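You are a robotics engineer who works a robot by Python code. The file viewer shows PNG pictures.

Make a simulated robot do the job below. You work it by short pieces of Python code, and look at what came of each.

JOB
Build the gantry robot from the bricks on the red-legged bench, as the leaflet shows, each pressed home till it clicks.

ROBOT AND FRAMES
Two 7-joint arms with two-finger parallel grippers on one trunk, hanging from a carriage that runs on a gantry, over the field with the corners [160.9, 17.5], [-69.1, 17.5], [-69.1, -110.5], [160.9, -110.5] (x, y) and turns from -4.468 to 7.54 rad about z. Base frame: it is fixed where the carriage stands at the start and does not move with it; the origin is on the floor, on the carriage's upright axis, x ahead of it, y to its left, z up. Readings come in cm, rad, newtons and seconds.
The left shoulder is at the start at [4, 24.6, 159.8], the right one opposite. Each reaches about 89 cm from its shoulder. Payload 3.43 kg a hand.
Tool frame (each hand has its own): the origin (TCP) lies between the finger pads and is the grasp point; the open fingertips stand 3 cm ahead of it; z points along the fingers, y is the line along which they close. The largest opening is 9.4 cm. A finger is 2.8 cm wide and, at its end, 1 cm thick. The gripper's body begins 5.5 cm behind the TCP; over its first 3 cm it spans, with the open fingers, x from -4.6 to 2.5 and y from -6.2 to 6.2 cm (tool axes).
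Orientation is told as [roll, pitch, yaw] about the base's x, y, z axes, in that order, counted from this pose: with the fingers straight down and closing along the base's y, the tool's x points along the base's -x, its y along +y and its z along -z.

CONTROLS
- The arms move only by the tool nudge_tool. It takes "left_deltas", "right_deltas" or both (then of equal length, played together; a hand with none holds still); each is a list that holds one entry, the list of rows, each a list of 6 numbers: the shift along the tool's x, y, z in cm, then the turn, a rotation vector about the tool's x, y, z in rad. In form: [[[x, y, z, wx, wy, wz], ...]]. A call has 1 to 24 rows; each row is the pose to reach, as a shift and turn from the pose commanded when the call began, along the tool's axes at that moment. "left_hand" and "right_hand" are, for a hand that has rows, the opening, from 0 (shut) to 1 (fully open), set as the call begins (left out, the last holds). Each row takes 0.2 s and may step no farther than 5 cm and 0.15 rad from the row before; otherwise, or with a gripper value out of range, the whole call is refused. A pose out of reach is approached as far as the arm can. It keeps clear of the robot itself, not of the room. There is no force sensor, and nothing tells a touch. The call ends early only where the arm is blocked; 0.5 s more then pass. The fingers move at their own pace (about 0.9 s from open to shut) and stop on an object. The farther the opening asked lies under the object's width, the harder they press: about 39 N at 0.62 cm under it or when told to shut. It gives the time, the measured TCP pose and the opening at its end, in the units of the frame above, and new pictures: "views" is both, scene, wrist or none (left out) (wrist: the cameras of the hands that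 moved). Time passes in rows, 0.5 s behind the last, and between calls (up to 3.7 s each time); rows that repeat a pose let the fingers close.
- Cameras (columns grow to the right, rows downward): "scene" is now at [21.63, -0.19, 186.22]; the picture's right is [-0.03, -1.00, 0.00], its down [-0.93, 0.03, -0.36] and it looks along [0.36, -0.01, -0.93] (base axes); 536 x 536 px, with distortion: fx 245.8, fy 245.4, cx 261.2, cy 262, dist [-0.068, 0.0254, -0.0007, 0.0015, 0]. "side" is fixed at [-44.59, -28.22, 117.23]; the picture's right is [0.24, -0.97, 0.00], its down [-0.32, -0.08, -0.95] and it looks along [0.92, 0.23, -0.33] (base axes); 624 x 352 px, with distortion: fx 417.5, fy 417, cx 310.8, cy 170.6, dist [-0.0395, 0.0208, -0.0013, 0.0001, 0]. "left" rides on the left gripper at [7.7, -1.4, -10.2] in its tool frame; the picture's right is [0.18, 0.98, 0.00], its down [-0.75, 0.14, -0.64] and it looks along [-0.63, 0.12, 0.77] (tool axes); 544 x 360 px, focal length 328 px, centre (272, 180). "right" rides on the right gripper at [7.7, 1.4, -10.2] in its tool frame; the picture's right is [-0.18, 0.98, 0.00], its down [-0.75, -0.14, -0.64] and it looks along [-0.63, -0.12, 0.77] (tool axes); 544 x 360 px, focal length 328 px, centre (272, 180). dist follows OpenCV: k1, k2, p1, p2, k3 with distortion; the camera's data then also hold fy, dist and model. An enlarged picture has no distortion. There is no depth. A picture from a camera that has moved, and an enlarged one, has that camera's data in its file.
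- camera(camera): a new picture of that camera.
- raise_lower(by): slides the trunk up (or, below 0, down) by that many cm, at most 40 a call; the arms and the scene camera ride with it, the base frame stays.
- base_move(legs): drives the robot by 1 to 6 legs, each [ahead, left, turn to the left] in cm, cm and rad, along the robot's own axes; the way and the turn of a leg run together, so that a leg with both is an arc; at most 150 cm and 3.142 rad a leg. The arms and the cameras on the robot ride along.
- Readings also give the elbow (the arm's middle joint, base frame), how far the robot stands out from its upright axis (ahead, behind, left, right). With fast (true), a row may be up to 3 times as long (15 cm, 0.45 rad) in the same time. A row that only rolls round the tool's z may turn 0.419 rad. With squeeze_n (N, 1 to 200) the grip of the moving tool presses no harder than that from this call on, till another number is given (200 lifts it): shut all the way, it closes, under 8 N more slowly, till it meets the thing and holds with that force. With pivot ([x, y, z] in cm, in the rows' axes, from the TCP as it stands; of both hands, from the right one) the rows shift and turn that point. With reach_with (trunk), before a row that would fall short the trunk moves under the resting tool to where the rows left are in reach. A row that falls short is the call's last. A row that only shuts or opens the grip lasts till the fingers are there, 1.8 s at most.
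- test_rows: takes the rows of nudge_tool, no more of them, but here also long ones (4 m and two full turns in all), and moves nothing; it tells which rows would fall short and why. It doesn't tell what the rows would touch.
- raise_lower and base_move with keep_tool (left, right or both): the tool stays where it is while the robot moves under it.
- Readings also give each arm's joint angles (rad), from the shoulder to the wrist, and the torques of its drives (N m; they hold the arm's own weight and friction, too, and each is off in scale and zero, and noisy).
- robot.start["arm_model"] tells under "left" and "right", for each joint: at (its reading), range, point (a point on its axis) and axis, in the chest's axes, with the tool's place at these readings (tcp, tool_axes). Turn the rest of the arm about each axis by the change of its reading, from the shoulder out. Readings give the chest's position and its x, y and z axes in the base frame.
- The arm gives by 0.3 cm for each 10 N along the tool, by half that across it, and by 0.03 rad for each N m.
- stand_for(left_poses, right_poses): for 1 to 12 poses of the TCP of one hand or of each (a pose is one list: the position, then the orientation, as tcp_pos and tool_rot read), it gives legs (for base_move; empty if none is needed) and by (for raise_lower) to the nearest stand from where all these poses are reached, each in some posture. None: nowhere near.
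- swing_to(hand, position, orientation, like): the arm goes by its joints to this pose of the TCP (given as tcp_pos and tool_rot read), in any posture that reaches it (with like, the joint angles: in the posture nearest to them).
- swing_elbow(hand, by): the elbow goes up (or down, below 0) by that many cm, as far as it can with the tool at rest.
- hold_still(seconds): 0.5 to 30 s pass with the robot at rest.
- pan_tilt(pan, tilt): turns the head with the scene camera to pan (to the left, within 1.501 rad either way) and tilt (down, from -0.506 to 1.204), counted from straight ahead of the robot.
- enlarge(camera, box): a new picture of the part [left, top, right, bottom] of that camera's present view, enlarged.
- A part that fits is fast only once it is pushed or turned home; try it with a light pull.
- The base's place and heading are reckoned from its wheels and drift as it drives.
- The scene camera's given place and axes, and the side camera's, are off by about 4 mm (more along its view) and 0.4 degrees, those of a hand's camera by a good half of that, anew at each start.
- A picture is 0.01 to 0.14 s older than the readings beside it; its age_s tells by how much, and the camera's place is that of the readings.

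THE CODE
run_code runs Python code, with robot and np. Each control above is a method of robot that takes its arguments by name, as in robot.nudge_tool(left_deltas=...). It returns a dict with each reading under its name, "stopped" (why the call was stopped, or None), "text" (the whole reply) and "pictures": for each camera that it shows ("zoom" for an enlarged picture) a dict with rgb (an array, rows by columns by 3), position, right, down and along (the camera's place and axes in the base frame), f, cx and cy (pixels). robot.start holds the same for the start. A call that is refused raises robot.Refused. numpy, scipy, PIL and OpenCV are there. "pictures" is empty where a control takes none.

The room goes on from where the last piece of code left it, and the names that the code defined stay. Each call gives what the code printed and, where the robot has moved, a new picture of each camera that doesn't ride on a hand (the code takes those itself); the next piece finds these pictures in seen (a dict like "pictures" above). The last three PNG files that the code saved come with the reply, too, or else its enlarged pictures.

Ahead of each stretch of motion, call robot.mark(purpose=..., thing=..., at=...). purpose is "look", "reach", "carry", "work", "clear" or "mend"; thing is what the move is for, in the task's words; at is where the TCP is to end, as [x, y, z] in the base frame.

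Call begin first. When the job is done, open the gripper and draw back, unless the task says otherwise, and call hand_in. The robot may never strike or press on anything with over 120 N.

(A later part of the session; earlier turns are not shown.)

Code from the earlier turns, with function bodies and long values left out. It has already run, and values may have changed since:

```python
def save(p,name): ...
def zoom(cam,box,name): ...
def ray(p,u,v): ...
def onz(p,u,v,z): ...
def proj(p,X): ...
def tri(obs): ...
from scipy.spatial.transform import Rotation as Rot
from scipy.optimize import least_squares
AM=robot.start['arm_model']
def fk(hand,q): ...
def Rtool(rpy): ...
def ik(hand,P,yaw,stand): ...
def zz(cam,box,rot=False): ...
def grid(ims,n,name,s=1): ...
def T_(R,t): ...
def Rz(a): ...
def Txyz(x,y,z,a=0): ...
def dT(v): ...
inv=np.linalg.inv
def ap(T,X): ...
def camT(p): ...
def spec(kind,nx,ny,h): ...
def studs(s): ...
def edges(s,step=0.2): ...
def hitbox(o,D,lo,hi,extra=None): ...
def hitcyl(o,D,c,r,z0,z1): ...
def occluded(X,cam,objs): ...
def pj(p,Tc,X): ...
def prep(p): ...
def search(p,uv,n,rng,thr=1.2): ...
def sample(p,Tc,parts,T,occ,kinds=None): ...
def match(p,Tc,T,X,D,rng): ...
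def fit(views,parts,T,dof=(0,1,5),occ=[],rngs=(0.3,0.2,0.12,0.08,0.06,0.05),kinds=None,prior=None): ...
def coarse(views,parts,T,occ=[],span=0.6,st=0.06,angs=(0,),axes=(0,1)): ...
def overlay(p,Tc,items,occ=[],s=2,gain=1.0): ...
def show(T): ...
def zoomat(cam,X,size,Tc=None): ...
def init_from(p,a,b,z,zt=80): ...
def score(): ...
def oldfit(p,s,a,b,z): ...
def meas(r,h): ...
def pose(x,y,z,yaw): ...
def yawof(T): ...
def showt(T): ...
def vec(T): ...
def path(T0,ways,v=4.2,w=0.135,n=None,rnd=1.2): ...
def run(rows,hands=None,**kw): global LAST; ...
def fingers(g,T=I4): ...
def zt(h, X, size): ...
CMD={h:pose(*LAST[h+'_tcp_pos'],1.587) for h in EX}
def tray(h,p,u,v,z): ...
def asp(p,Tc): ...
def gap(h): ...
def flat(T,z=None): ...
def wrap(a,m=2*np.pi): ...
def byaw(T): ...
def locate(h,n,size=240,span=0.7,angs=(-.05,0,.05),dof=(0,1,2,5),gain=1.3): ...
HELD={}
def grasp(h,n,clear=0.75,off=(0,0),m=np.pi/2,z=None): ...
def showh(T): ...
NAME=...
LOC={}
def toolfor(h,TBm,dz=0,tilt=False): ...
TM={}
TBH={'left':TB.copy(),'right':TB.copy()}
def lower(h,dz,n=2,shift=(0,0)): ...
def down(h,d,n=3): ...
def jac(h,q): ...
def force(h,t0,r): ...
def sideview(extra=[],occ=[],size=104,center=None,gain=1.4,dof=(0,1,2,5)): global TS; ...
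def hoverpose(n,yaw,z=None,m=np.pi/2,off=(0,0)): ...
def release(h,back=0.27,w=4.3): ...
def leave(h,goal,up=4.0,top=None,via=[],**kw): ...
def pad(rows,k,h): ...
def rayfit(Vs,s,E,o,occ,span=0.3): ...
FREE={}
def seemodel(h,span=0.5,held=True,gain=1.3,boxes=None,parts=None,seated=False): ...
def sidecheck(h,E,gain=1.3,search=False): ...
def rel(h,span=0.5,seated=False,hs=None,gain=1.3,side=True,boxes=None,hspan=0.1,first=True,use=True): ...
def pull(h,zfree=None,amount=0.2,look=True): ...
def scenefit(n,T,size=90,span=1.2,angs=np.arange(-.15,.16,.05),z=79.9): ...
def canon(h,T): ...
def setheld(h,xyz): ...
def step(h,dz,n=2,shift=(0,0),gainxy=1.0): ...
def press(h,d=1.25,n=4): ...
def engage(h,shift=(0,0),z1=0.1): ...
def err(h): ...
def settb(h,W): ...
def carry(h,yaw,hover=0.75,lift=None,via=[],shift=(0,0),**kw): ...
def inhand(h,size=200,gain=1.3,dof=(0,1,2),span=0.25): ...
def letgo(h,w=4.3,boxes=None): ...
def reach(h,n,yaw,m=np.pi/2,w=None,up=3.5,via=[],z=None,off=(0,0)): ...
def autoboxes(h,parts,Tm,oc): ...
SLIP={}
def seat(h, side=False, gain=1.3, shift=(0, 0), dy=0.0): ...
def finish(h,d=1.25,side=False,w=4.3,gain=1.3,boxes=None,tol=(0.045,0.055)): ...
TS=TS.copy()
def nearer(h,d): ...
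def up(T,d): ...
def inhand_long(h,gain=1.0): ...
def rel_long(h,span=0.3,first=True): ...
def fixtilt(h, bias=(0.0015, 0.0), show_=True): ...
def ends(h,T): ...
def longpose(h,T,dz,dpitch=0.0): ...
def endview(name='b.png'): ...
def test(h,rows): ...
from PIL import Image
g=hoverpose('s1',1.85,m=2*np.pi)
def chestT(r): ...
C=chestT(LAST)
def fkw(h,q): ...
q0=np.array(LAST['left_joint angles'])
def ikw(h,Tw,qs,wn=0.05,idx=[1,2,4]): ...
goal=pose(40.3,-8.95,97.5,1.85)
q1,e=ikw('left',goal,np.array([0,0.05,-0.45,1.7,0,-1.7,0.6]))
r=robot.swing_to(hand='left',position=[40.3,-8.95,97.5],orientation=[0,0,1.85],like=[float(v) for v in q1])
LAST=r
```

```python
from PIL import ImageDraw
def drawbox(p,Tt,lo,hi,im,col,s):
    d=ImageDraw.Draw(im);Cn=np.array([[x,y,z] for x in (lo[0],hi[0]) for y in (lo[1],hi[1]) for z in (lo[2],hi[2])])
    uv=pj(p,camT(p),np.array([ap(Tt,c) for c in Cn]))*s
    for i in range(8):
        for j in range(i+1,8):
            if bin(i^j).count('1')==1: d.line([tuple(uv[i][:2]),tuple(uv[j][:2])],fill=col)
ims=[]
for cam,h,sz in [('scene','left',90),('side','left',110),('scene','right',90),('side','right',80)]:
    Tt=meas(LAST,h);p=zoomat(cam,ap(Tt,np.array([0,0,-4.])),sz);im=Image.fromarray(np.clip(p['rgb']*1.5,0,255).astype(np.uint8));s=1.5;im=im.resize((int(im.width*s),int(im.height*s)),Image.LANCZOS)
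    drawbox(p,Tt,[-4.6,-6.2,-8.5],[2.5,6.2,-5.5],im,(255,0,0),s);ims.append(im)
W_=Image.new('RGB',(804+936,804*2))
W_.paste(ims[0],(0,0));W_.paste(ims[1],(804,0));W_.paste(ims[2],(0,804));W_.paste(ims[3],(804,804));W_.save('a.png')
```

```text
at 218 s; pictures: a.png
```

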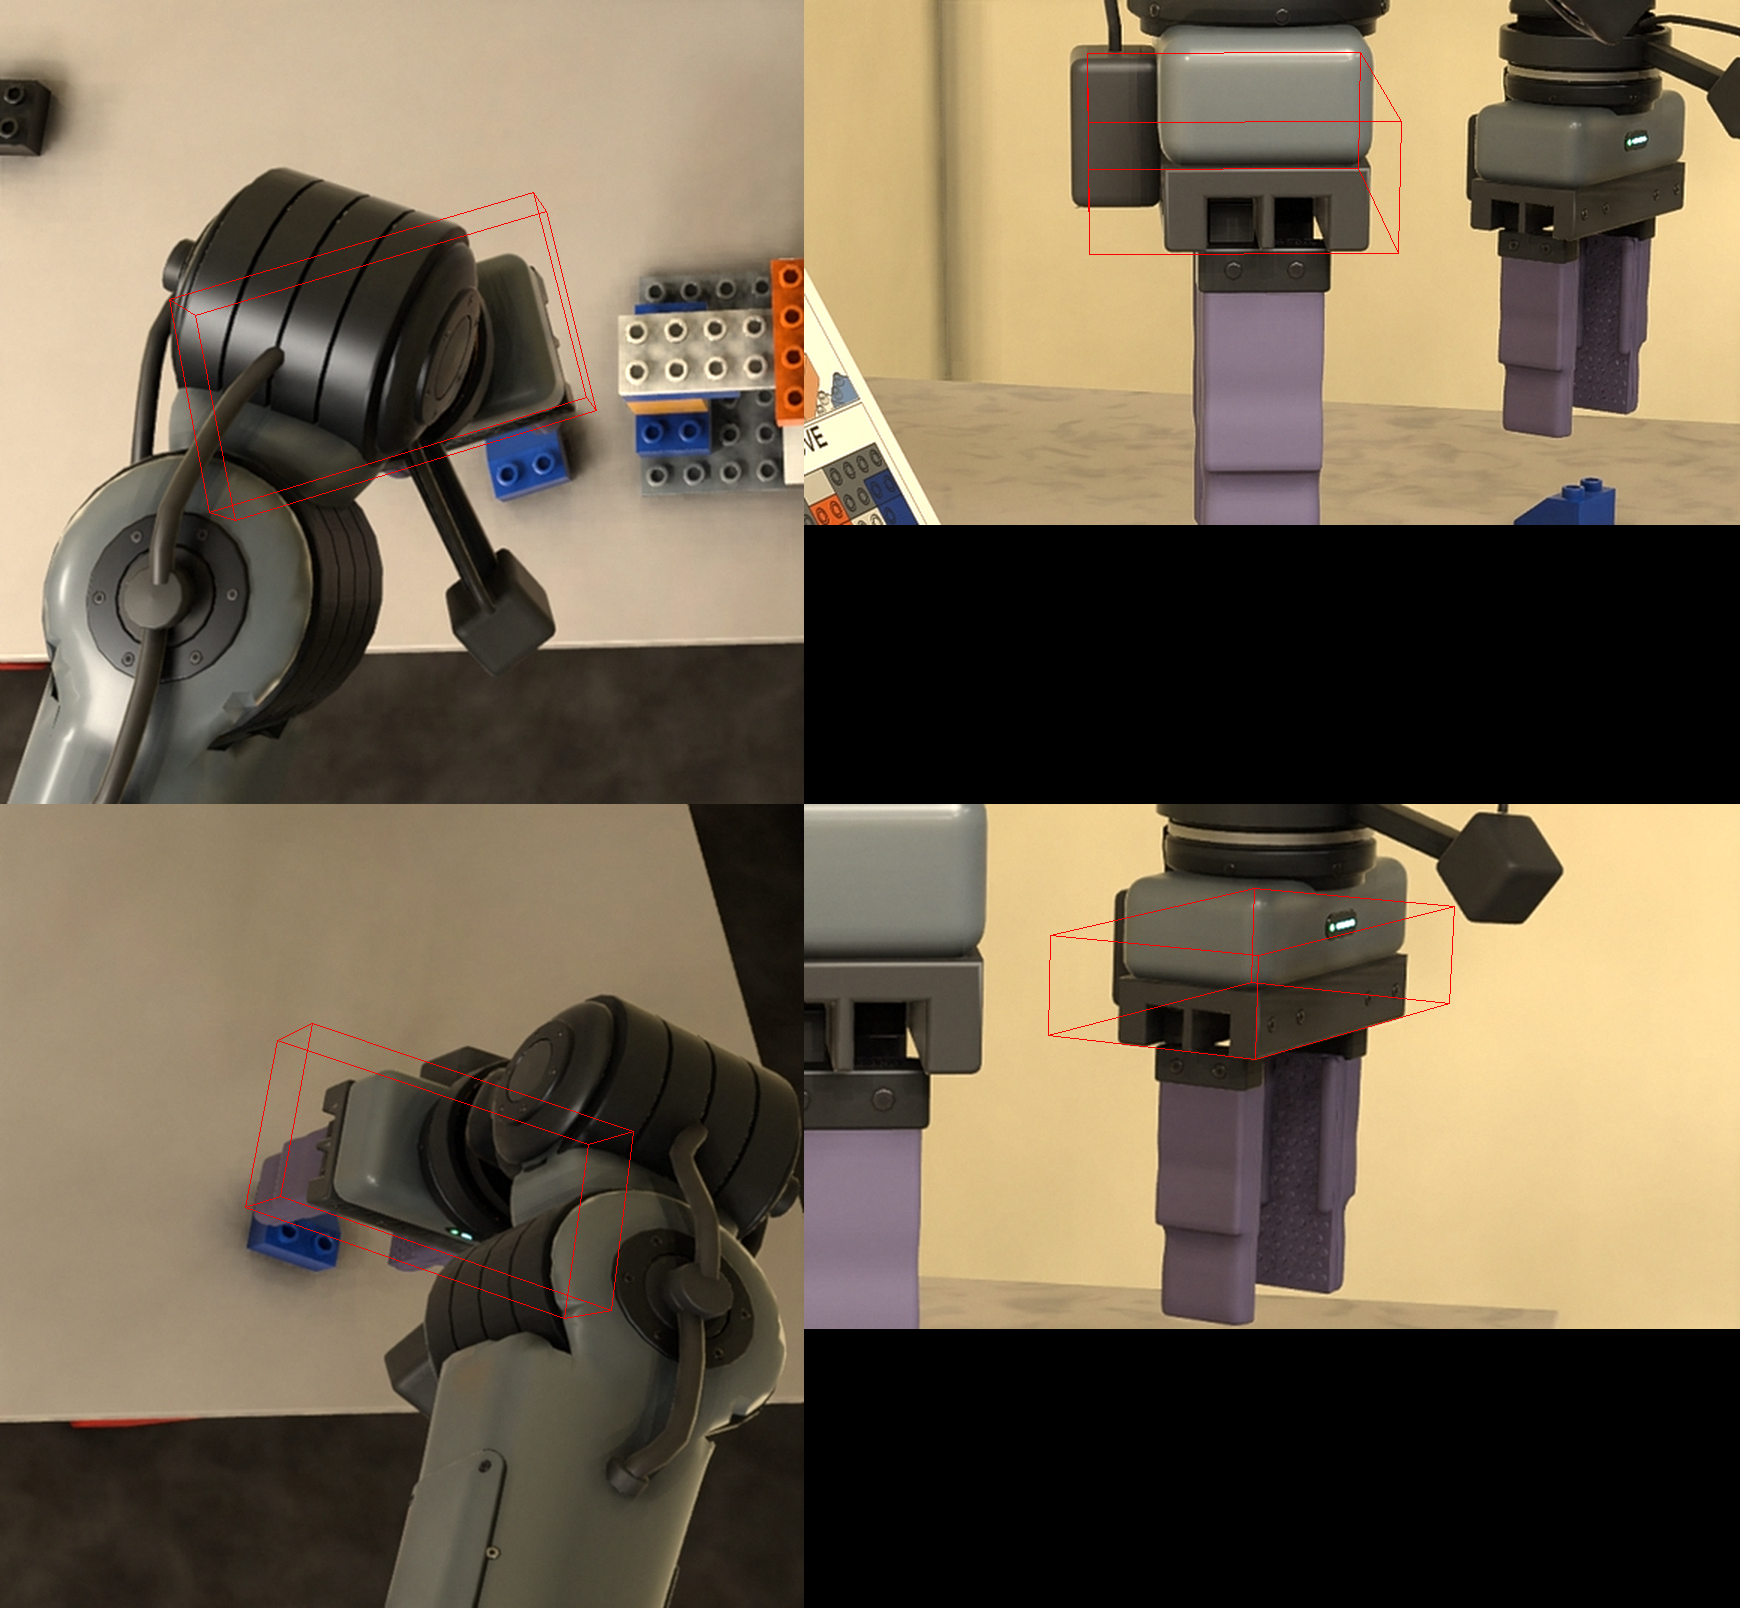

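```python
h='left';g=hoverpose('s1',1.85,m=2*np.pi)
robot.mark(purpose='reach',thing=NAME['s1'],at=[float(v) for v in g[:3,3]])
run({h:path(CMD[h],[up(g,0.9)],n=4)+[up(g,0.25),g]})
im=locate(h,'s1',size=200);p=robot.camera(camera=h)['pictures'][h]
grid([im],1,'a.png');Image.fromarray(p['rgb']).resize((1088,720)).save('b.png')
```

```text
left t 219.1 at [40.12  -8.88  87.95  -0.004 -0.001  1.847] err [-0.179  0.066 -0.07   0.002 -0.004 -0.002] gap 4.36
s1 found [40.466 -8.91  80.036  0.     0.     1.838] {'n': 181, 'tot': 181, 'med': 0.0082, 'inl': 0.98} shift [0.17 0.04 0.14]
at 219 s; pictures: scene, side, a.png, b.png
```

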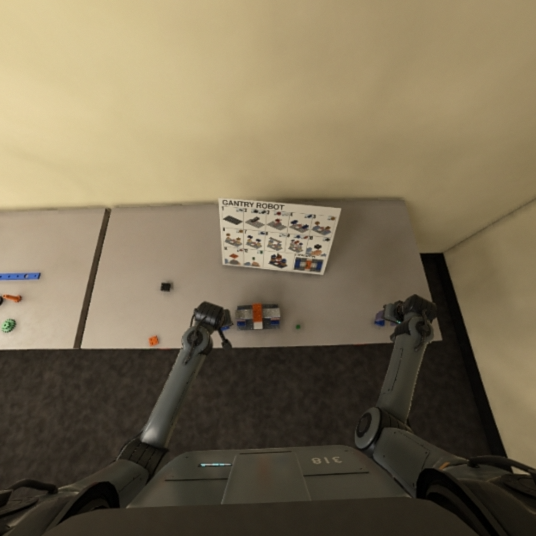

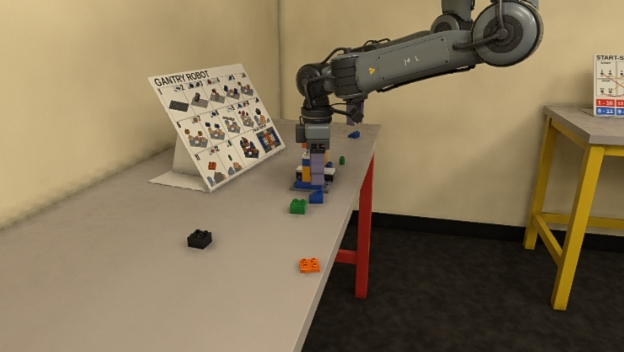

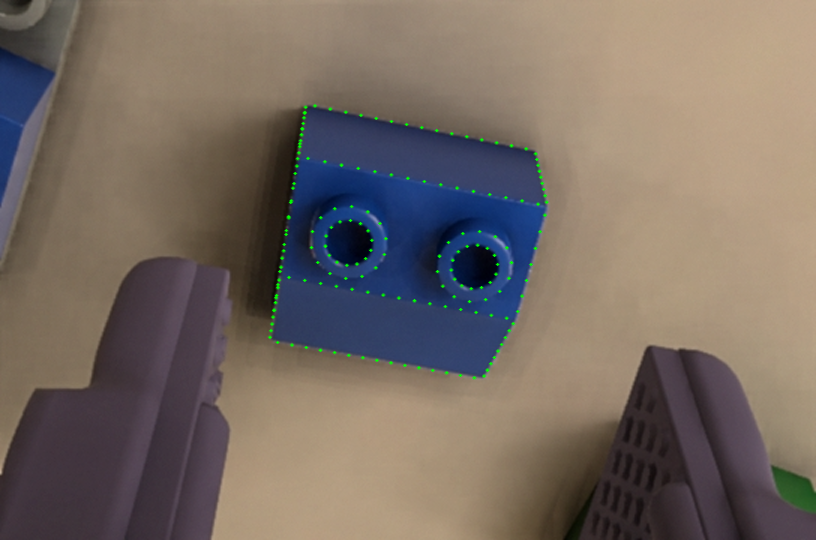

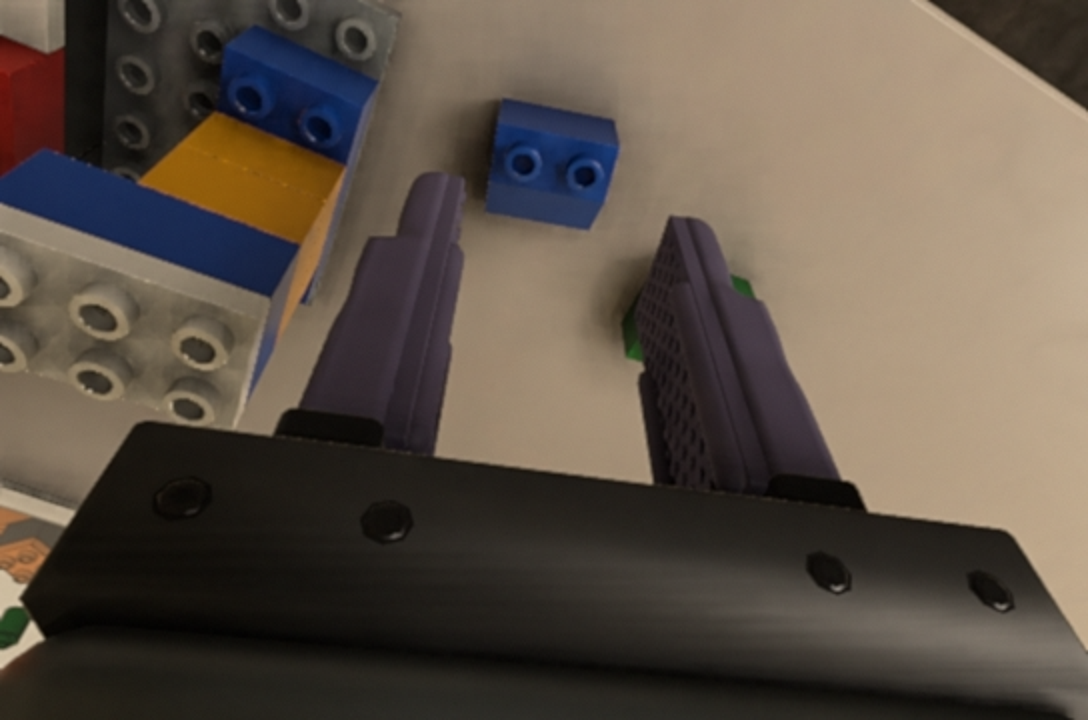

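```python
h='left'
grasp(h,'s1',clear=0.75,off=(-0.1,0),m=2*np.pi)
im=inhand(h,size=190);p=robot.camera(camera=h)['pictures'][h]
grid([im],1,'a.png');Image.fromarray(p['rgb']).resize((1088,720)).save('b.png')
```

```text
left t 220.1 at [40.46  -8.94  83.79  -0.004 -0.001  1.838] err [-0.039  0.079 -0.06   0.002 -0.004  0.   ] gap 4.36
left t 221.3 at [40.46  -8.93  83.81  -0.004 -0.001  1.838] err [-0.039  0.089 -0.04   0.002 -0.004  0.   ] gap 3.01
s1 in hand [-0.28  -0.005  3.814] {'n': 116, 'tot': 118, 'med': 0.0065, 'inl': 0.86} | free fit [-0.283  0.017  3.825 -0.008  0.003 -0.   ]
at 221 s; pictures: scene, side, a.png, b.png
```

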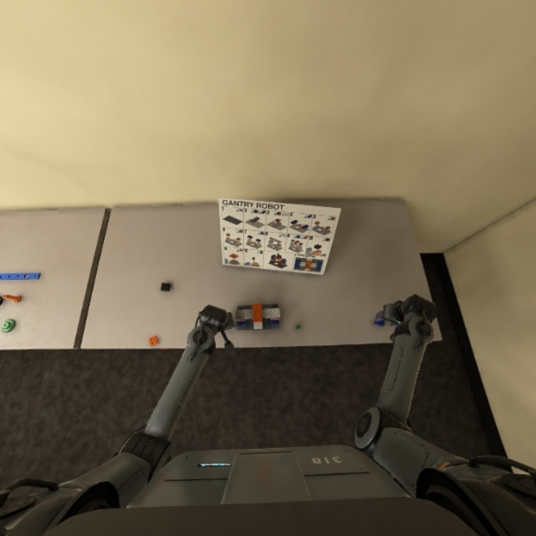

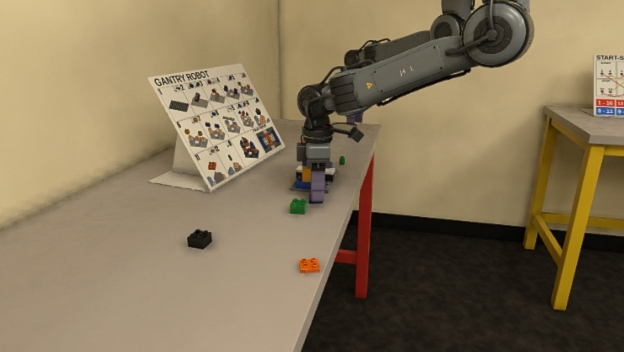

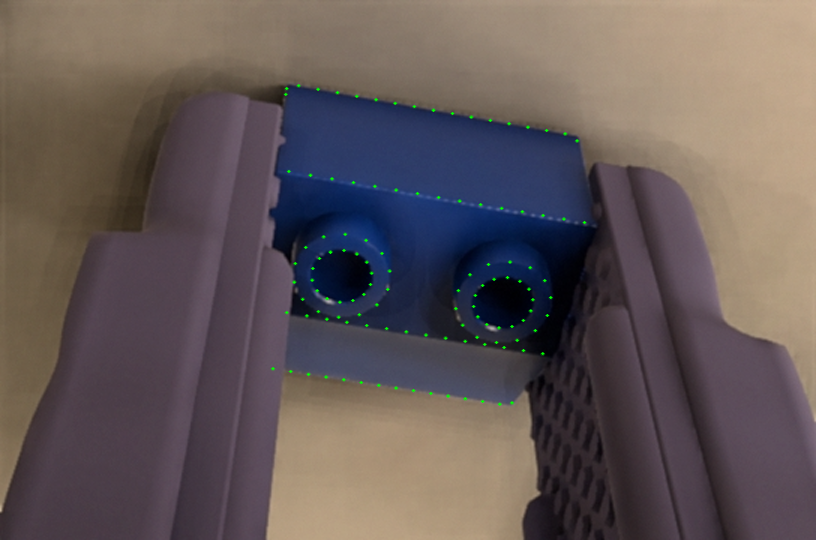

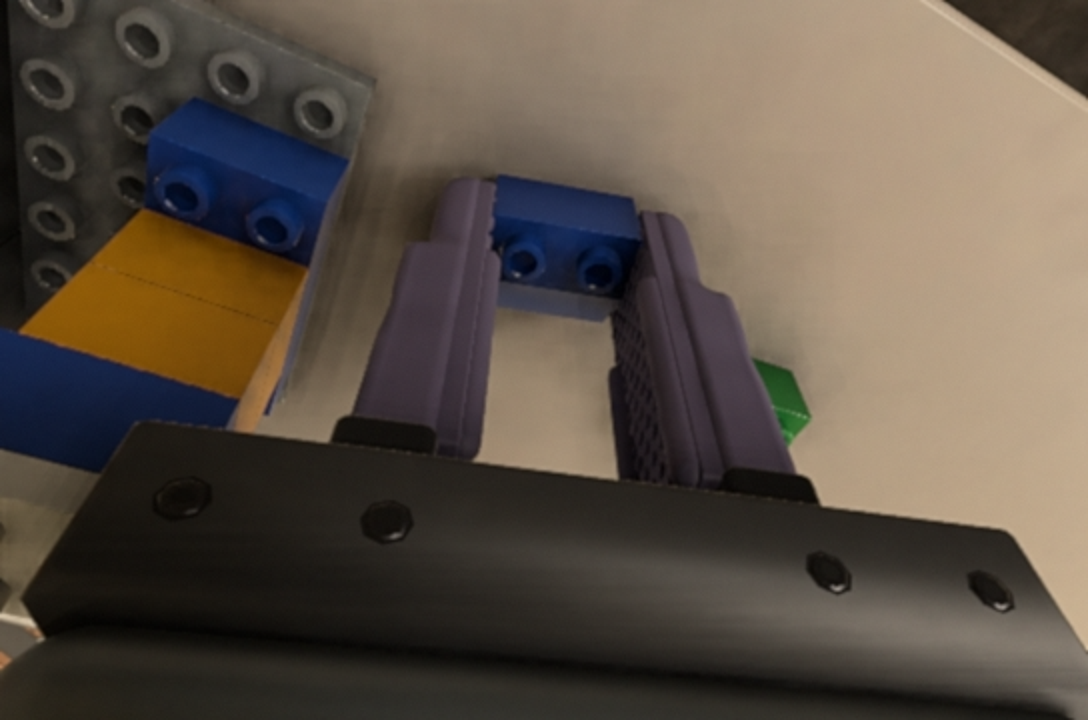

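```python
h='left'
carry(h,np.pi,hover=1.15,lift=96.0,via=[pose(41.2,-8.5,94.3,2.65)])
print(LAST['left_joint angles'])
E=rel(h,span=0.4,side=True,use=False,gain=1.1)
```

```text
left t 224.8 at [47.18  -6.05  93.88   0.     0.002 -3.125] err [ 0.04   0.035 -0.058  0.    -0.002 -0.005] gap 3.01
[-0.051, 0.028, -0.625, 1.62, 0.675, -1.559, 1.524]
s1 in hand [-0.294 -0.003  3.84 ] {'n': 117, 'tot': 118, 'med': 0.0084, 'inl': 0.86} | free fit [-0.266  0.008  3.803 -0.009  0.005  0.004]
model [53.393 -5.743 80.172 -0.004 -0.008  0.022] {'n': 1098, 'tot': 1118, 'med': 0.0103, 'inl': 0.79}
 held minus place (model axes) [-0.075 -0.241  1.016] [ 0.0041  0.0079 -0.0036]
 side model [53.751 -4.954 79.641  0.     0.     0.022] {'n': 1616, 'tot': 1698, 'med': 0.0163, 'inl': 0.63}
 side view would shift by [0.068 0.014 0.11 ] 121 [ 6.2  7.3  9.  11.4 11.3  7.9  5.9  5.1  4.2  3.9  3.7  3.5  3.7]
 FINAL held minus place [-0.075 -0.241  1.016] in hand [-0.294 -0.003  3.84  -0.     0.     0.003]
at 225 s; pictures: scene, side, a.png
```

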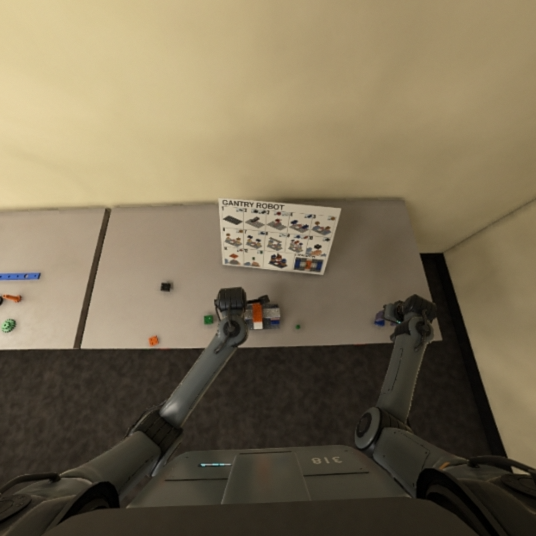

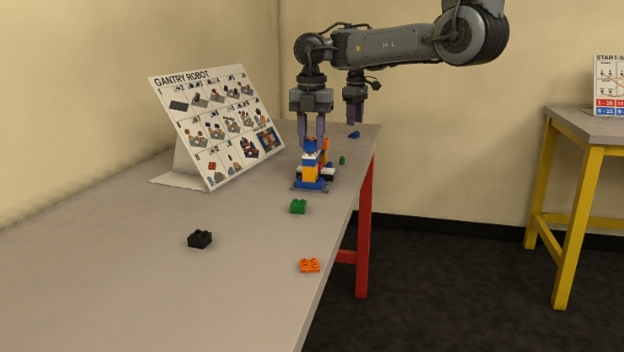

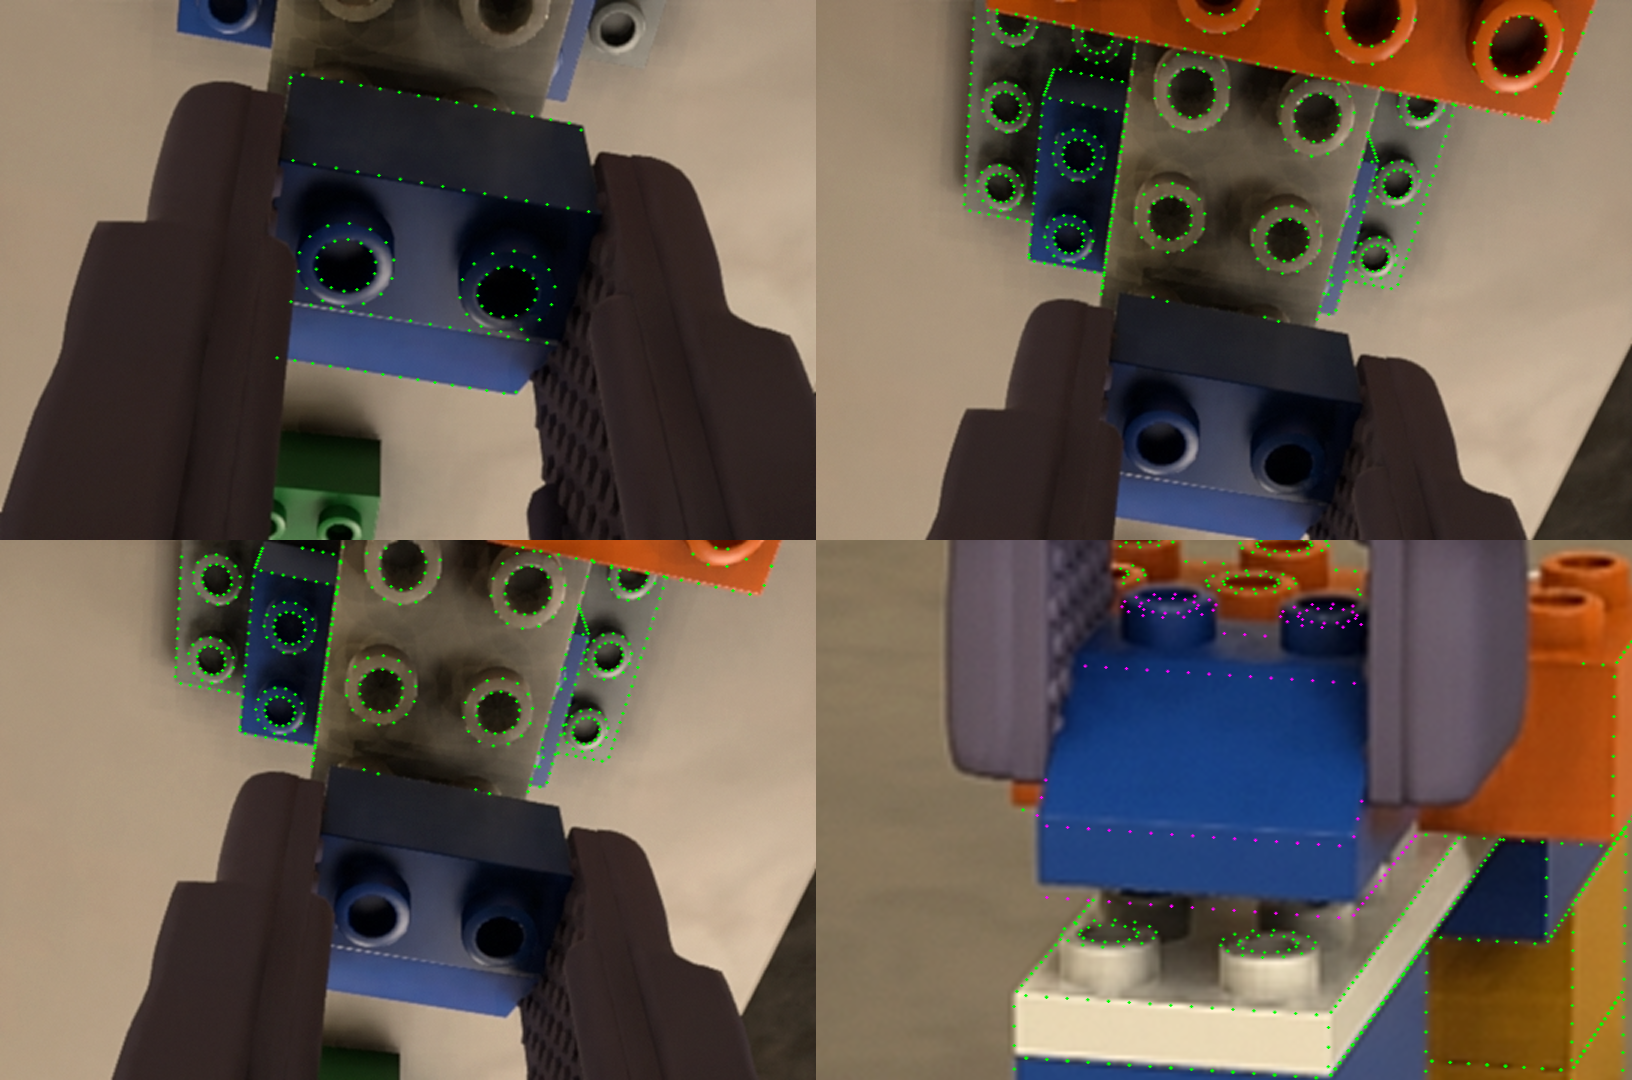

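```python
h='left';nearer(h,0.11);print(err(h))
robot.mark(purpose='carry',thing=NAME['s1'],at=[float(v) for v in toolfor(h,CMD[h]@TM[h])[:3,3]])
step(h,0.58);E=rel(h,span=0.15,first=False,side=True,gain=1.1)
```

```text
[-0.01795761 -0.22890579  1.10913189]
step [ 0.017  0.228 -0.53 ] 0.0036
left t 225.6 at [47.14  -5.9   93.37   0.     0.    -3.116] err [-0.017 -0.043 -0.038  0.     0.     0.   ] gap 3.01
force [-0.2  0.2  0.7]
model [53.405 -5.634 80.186 -0.003 -0.007  0.018] {'n': 1274, 'tot': 1299, 'med': 0.0147, 'inl': 0.74}
 held minus place (model axes) [-0.018 -0.133  0.564] [0.0035 0.0075 0.0048]
 slip in the fingers [-0.01  -0.006  0.   ] {'n': 116, 'tot': 118, 'med': 0.0112, 'inl': 0.84}
 side model [53.751 -4.955 79.642  0.     0.     0.023] {'n': 1556, 'tot': 1629, 'med': 0.016, 'inl': 0.63}
 side view would shift by [0.031 0.007 0.051] 118 [ 3.7  4.9  6.4  7.7 10.2 11.4  9.5  7.2  5.3  4.2  3.8  4.4  5. ]
 FINAL held minus place [-0.018 -0.133  0.564] in hand [-0.238 -0.015  3.746 -0.     0.     0.003]
at 226 s; pictures: scene, side, a.png
```

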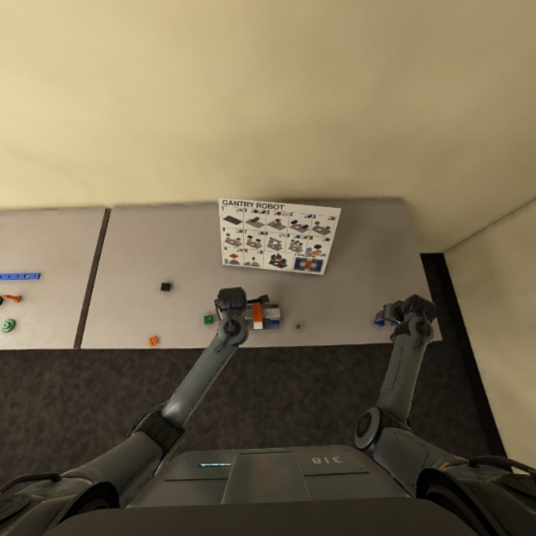

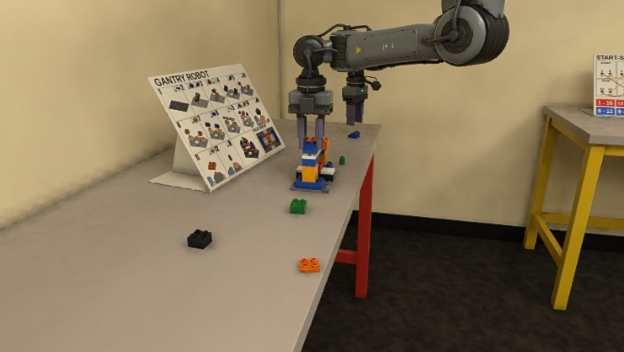

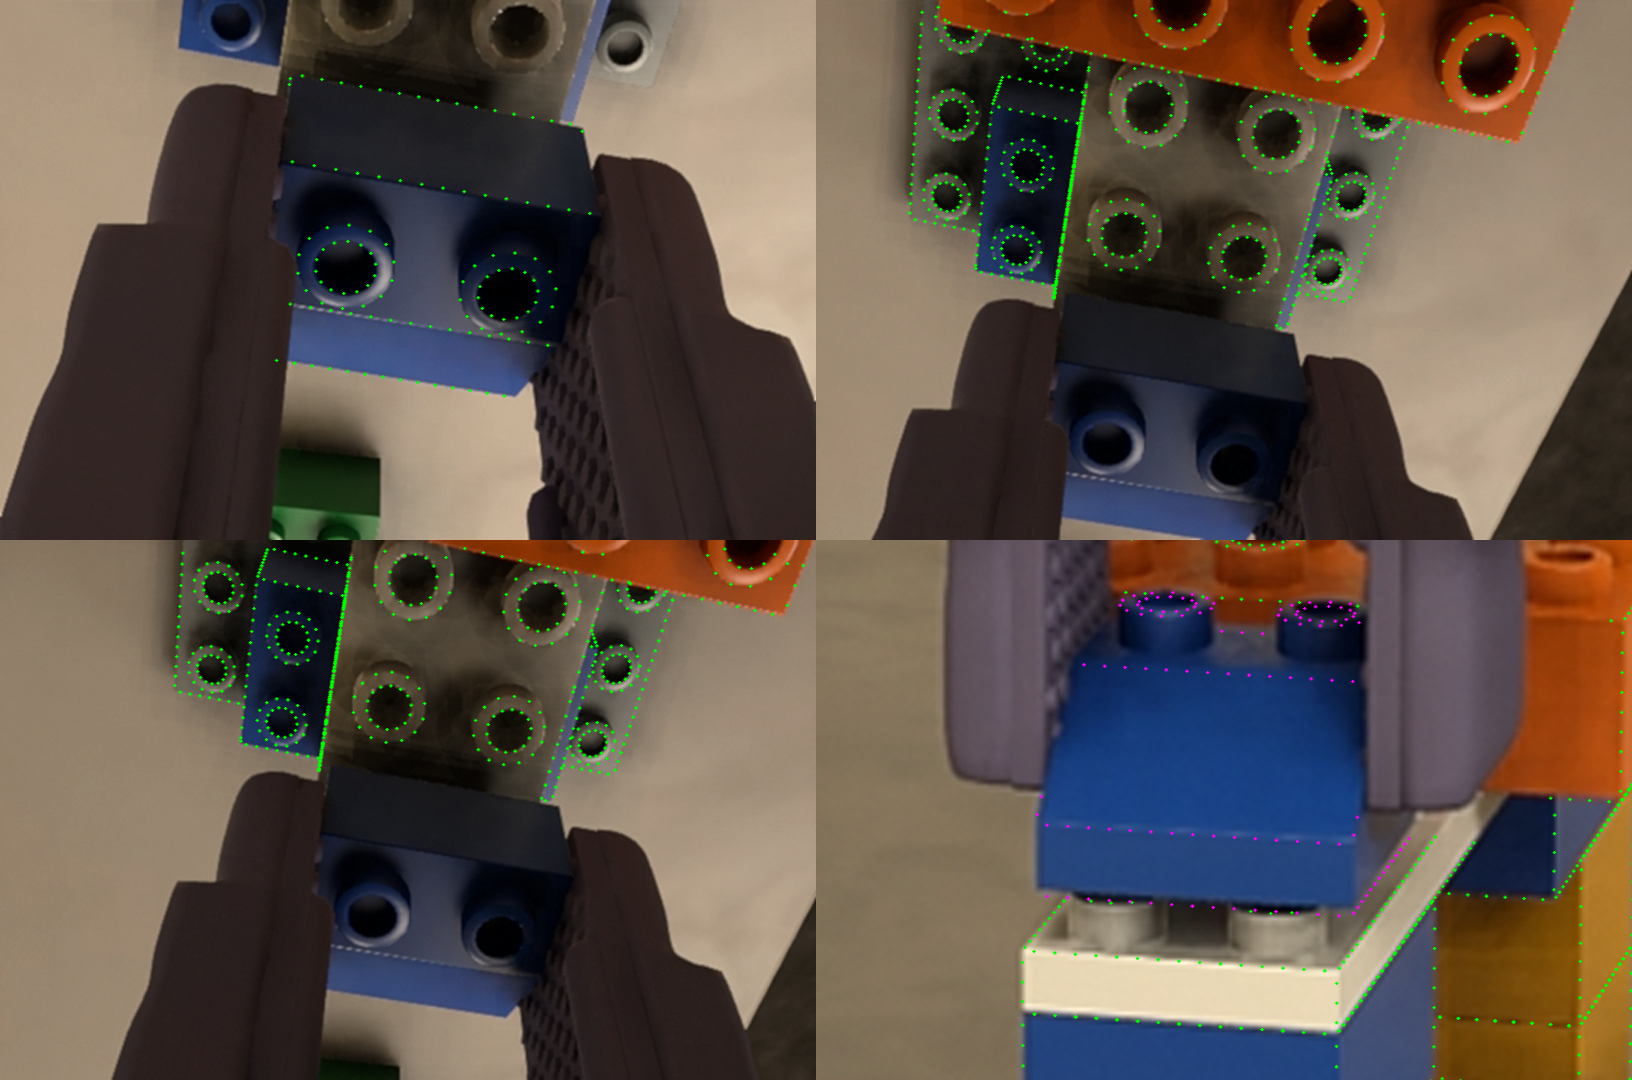

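```python
def engage2(h,side=True,gain=1.1,zs=None,shift=(0,0),boxes=None):
    W=CMD[h]@TM[h];TBH[h]=flat(W);FREE[h]=LAST[h+'_joint torques']
    zs=zs or ((0.53,0.4,0.1) if abs(err(h)[:2]).max()>0.06 else (0.42,0.1))
    R=[toolfor(h,W@Txyz(shift[0],shift[1],0),z) for z in zs]
    print('engage',(R[-1][:3,3]-CMD[h][:3,3]).round(3));r=run({h:R});print('force',force(h,FREE[h],r))
    return rel(h,span=0.15,first=False,side=side,gain=gain,boxes=boxes)
h='left';nearer(h,0.03);print(err(h))
E=engage2(h)
```

```text
[-0.00235402 -0.12924194  0.58908137]
engage [ 0.004  0.127 -0.489]
left t 226.5 at [47.12  -5.67  93.14   0.    -0.001 -3.126] err [-0.04   0.06   0.222 -0.     0.001 -0.005] gap 3.01
force [  5.   -1.6 -10.1]
model [53.42  -5.643 79.979 -0.002 -0.007  0.018] {'n': 1263, 'tot': 1283, 'med': 0.0126, 'inl': 0.75}
 held minus place (model axes) [-0.014  0.022  0.307] [ 0.002   0.0074 -0.0001]
 slip in the fingers [-0.011 -0.007  0.   ] {'n': 115, 'tot': 117, 'med': 0.0107, 'inl': 0.85}
 side model [53.75  -4.881 79.626  0.     0.     0.017] {'n': 1530, 'tot': 1614, 'med': 0.0157, 'inl': 0.64}
 side view would shift by [0.005 0.001 0.008] 117 [ 3.6  4.   4.4  5.6  7.2  9.1 10.2  7.6  5.9  5.7  6.   8.1  9.7]
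 FINAL held minus place [-0.014  0.022  0.307] in hand [-0.222 -0.018  3.721 -0.    -0.     0.003]
at 227 s; pictures: scene, side, a.png
```

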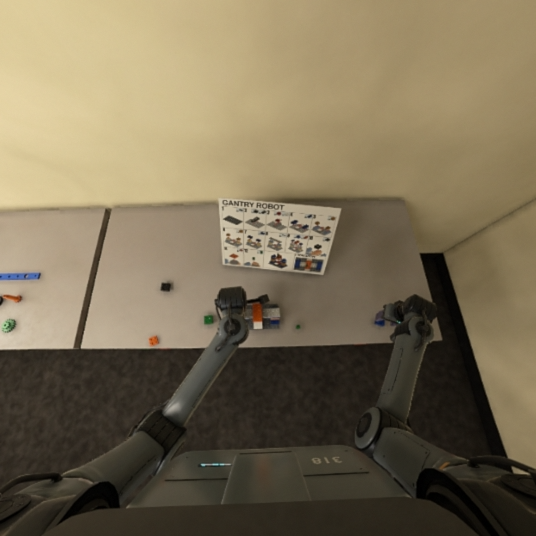

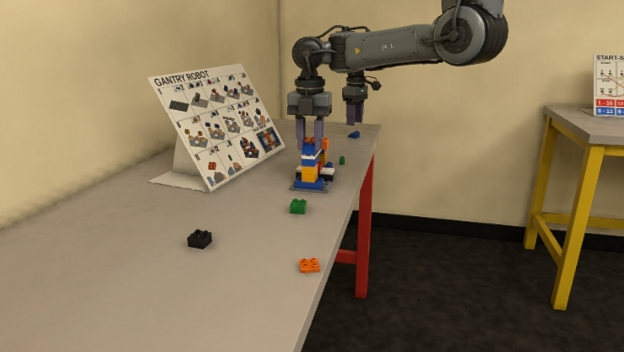

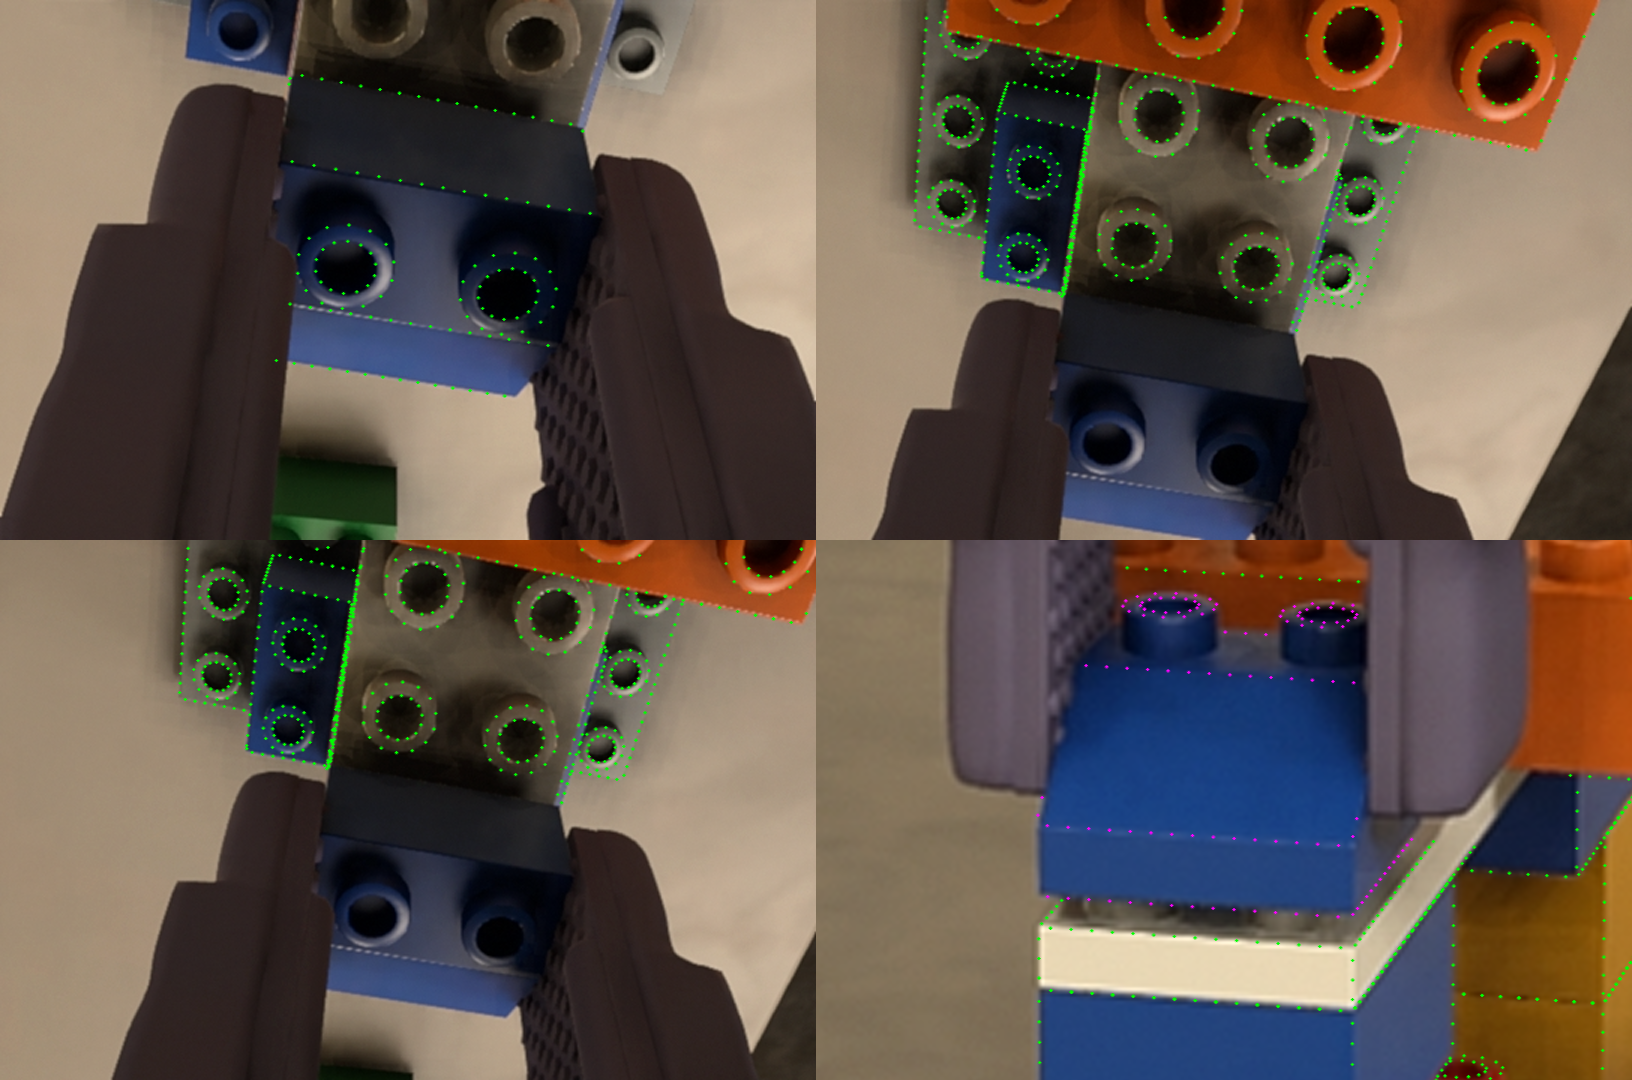

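```python
h='left';e0=err(h)
press(h,1.15);E=rel(h,span=0.15,first=False,side=True,gain=1.1);e1=err(h);print('DROP',round(e0[2]-e1[2],3),SLIP[h])
```

```text
left t 227.5 at [47.13  -5.6   92.89   0.    -0.001 -3.126] err [-0.03   0.13   1.122 -0.     0.001 -0.005] gap 3.01
torques [4.37, -2.63, -0.46, -0.01, -0.33, 1.48, 0.05]
force [  9.1  -4.  -29.7]
model [53.42  -5.659 79.157 -0.005 -0.007  0.019] {'n': 1234, 'tot': 1260, 'med': 0.0127, 'inl': 0.76}
 held minus place (model axes) [-0.016  0.023 -0.022] [ 0.0045  0.0074 -0.001 ]
 slip in the fingers [-0.01  -0.006  0.   ] {'n': 100, 'tot': 102, 'med': 0.0143, 'inl': 0.83}
 side model [53.75  -4.866 79.622  0.     0.     0.017] {'n': 1508, 'tot': 1584, 'med': 0.017, 'inl': 0.62}
 side view would shift by [0.016 0.003 0.025] 103 [ 2.3  3.2  4.5  5.9  8.4 13.2 13.1  7.3  5.3  4.3  3.5  3.1  2.8]
 FINAL held minus place [-0.016  0.023 -0.022] in hand [-0.222 -0.018  3.721 -0.    -0.     0.003]
DROP 0.328 (np.float64(0.011734494612902428), 0.83)
at 228 s; pictures: scene, side, a.png
```

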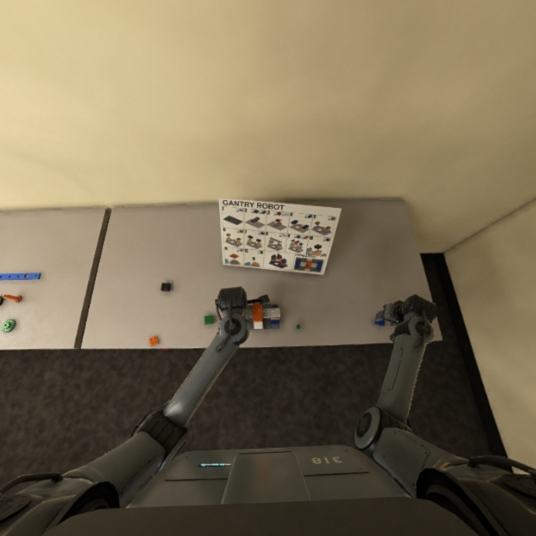

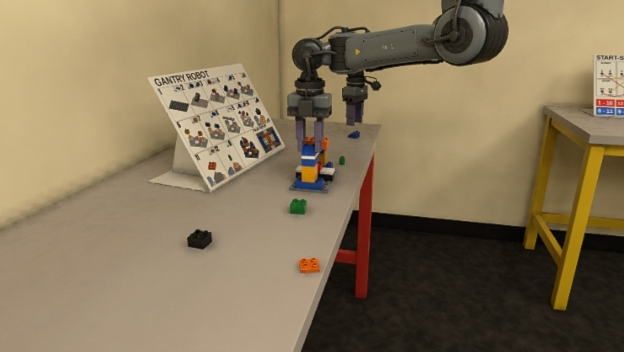

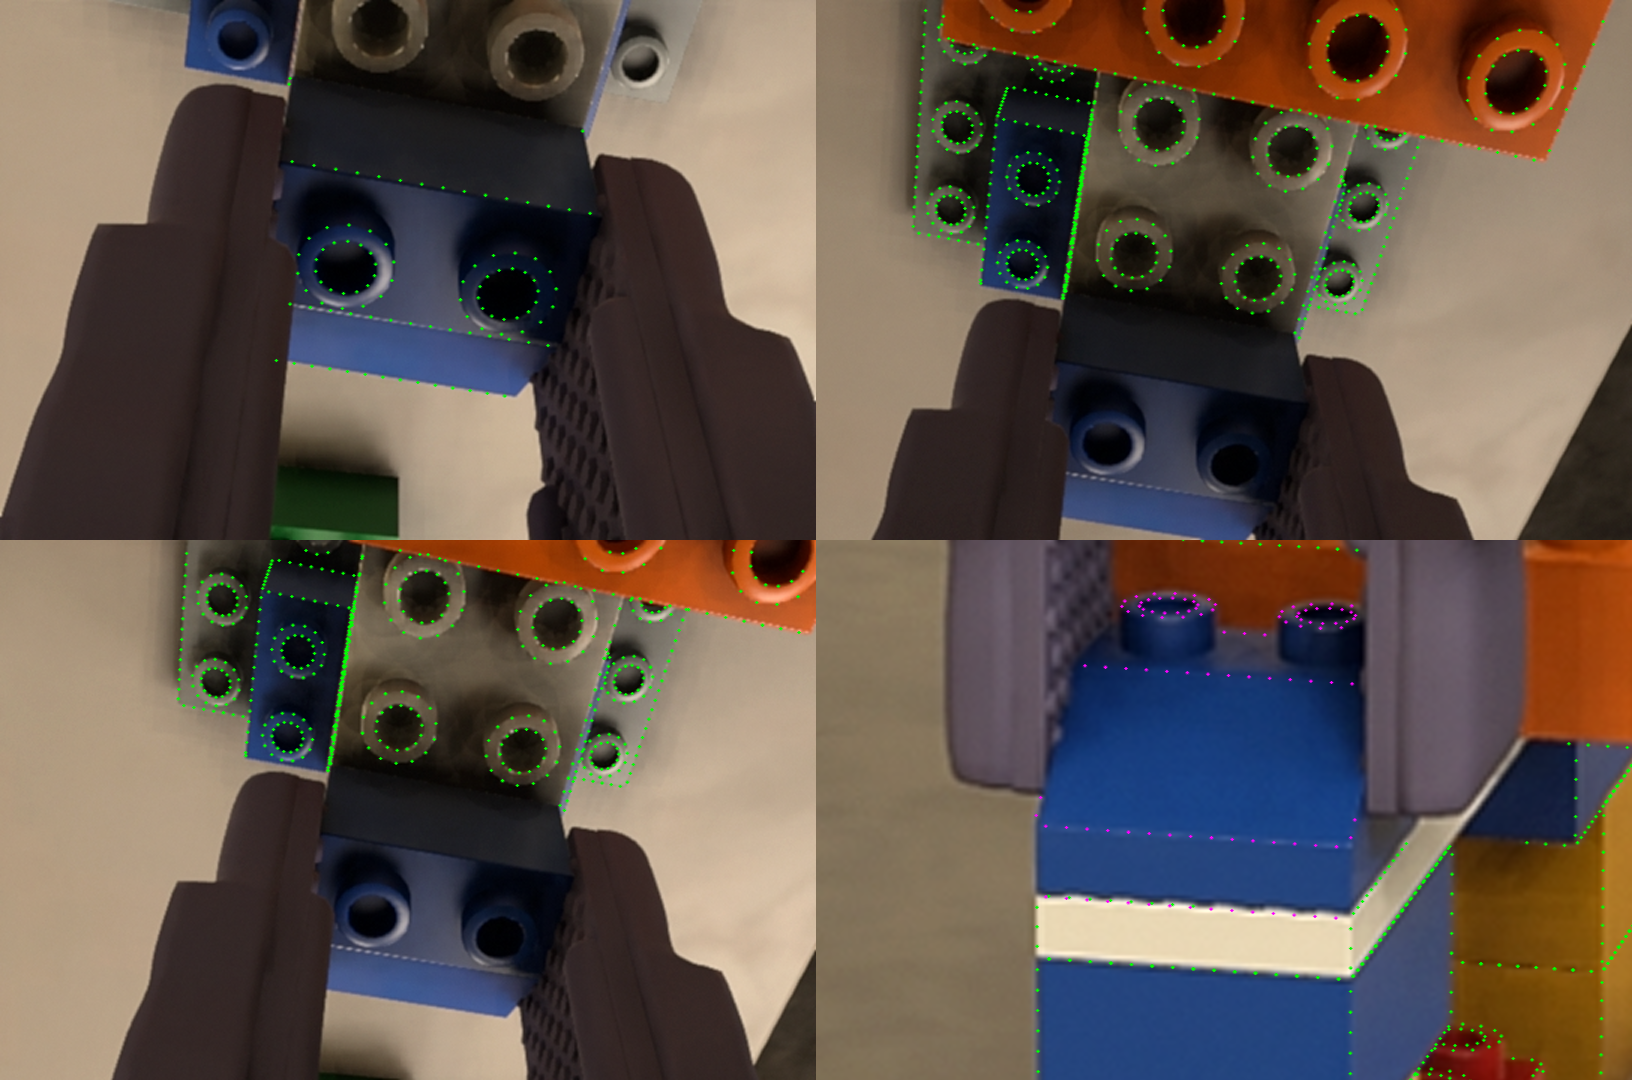

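```python
def letgo(h,w=4.3,boxes=None,pull=0.2):
    n=HELD[h][0];zfree=TBH[h][2,3];W=CMD[h]@TM[h];before=TM[h].copy();HELD[h]=(n,TM[h]@LOC[n])
    down(h,-(zfree-W[2,3]+pull),n=2);seemodel(h,span=0.1,seated=True,boxes=boxes);print('PULL: model moved in the hand by',show(inv(before)@TM[h]))
    assert abs(err(h)[2])<0.05,'came off'
    W=CMD[h]@TM[h];release(h,back=max(0,W[2,3]-zfree),w=w);settb(h,W)
letgo('left',w=4.5,pull=0.15)
a=zoomat('side',ap(TS,np.array([-6.4,0,6.])),104)['rgb'];Image.fromarray(a).resize((1872,1050),Image.LANCZOS).save('a.png')
print(show(TBH['left']))
```

```text
left t 228.4 at [47.14  -5.79  92.9   -0.002 -0.003 -3.123] err [-0.02  -0.06  -0.047  0.002  0.003 -0.002] gap 3.01
torques [9.96, -5.63, -1.09, 8.09, -0.04, 0.08, 0.03]
model [53.399 -5.678 80.317 -0.008 -0.005  0.019] {'n': 1246, 'tot': 1268, 'med': 0.0136, 'inl': 0.74}
 held minus place (model axes) [-0.003 -0.009  0.001] [ 0.003  -0.0027 -0.    ]
PULL: model moved in the hand by [-0.021 -0.018 -0.018 -0.003  0.003  0.   ]
left t 228.9 at [47.34  -5.79  92.88  -0.002 -0.001 -3.123] err [ 0.18  -0.06   0.065  0.002  0.001 -0.002] gap 3.01
left t 229.7 at [47.34  -5.81  92.87  -0.002 -0.001 -3.123] err [ 0.18  -0.08   0.055  0.002  0.001 -0.002] gap 4.53
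[53.399 -5.678 80.186  0.     0.     0.019]
at 230 s; pictures: scene, side, a.png
```

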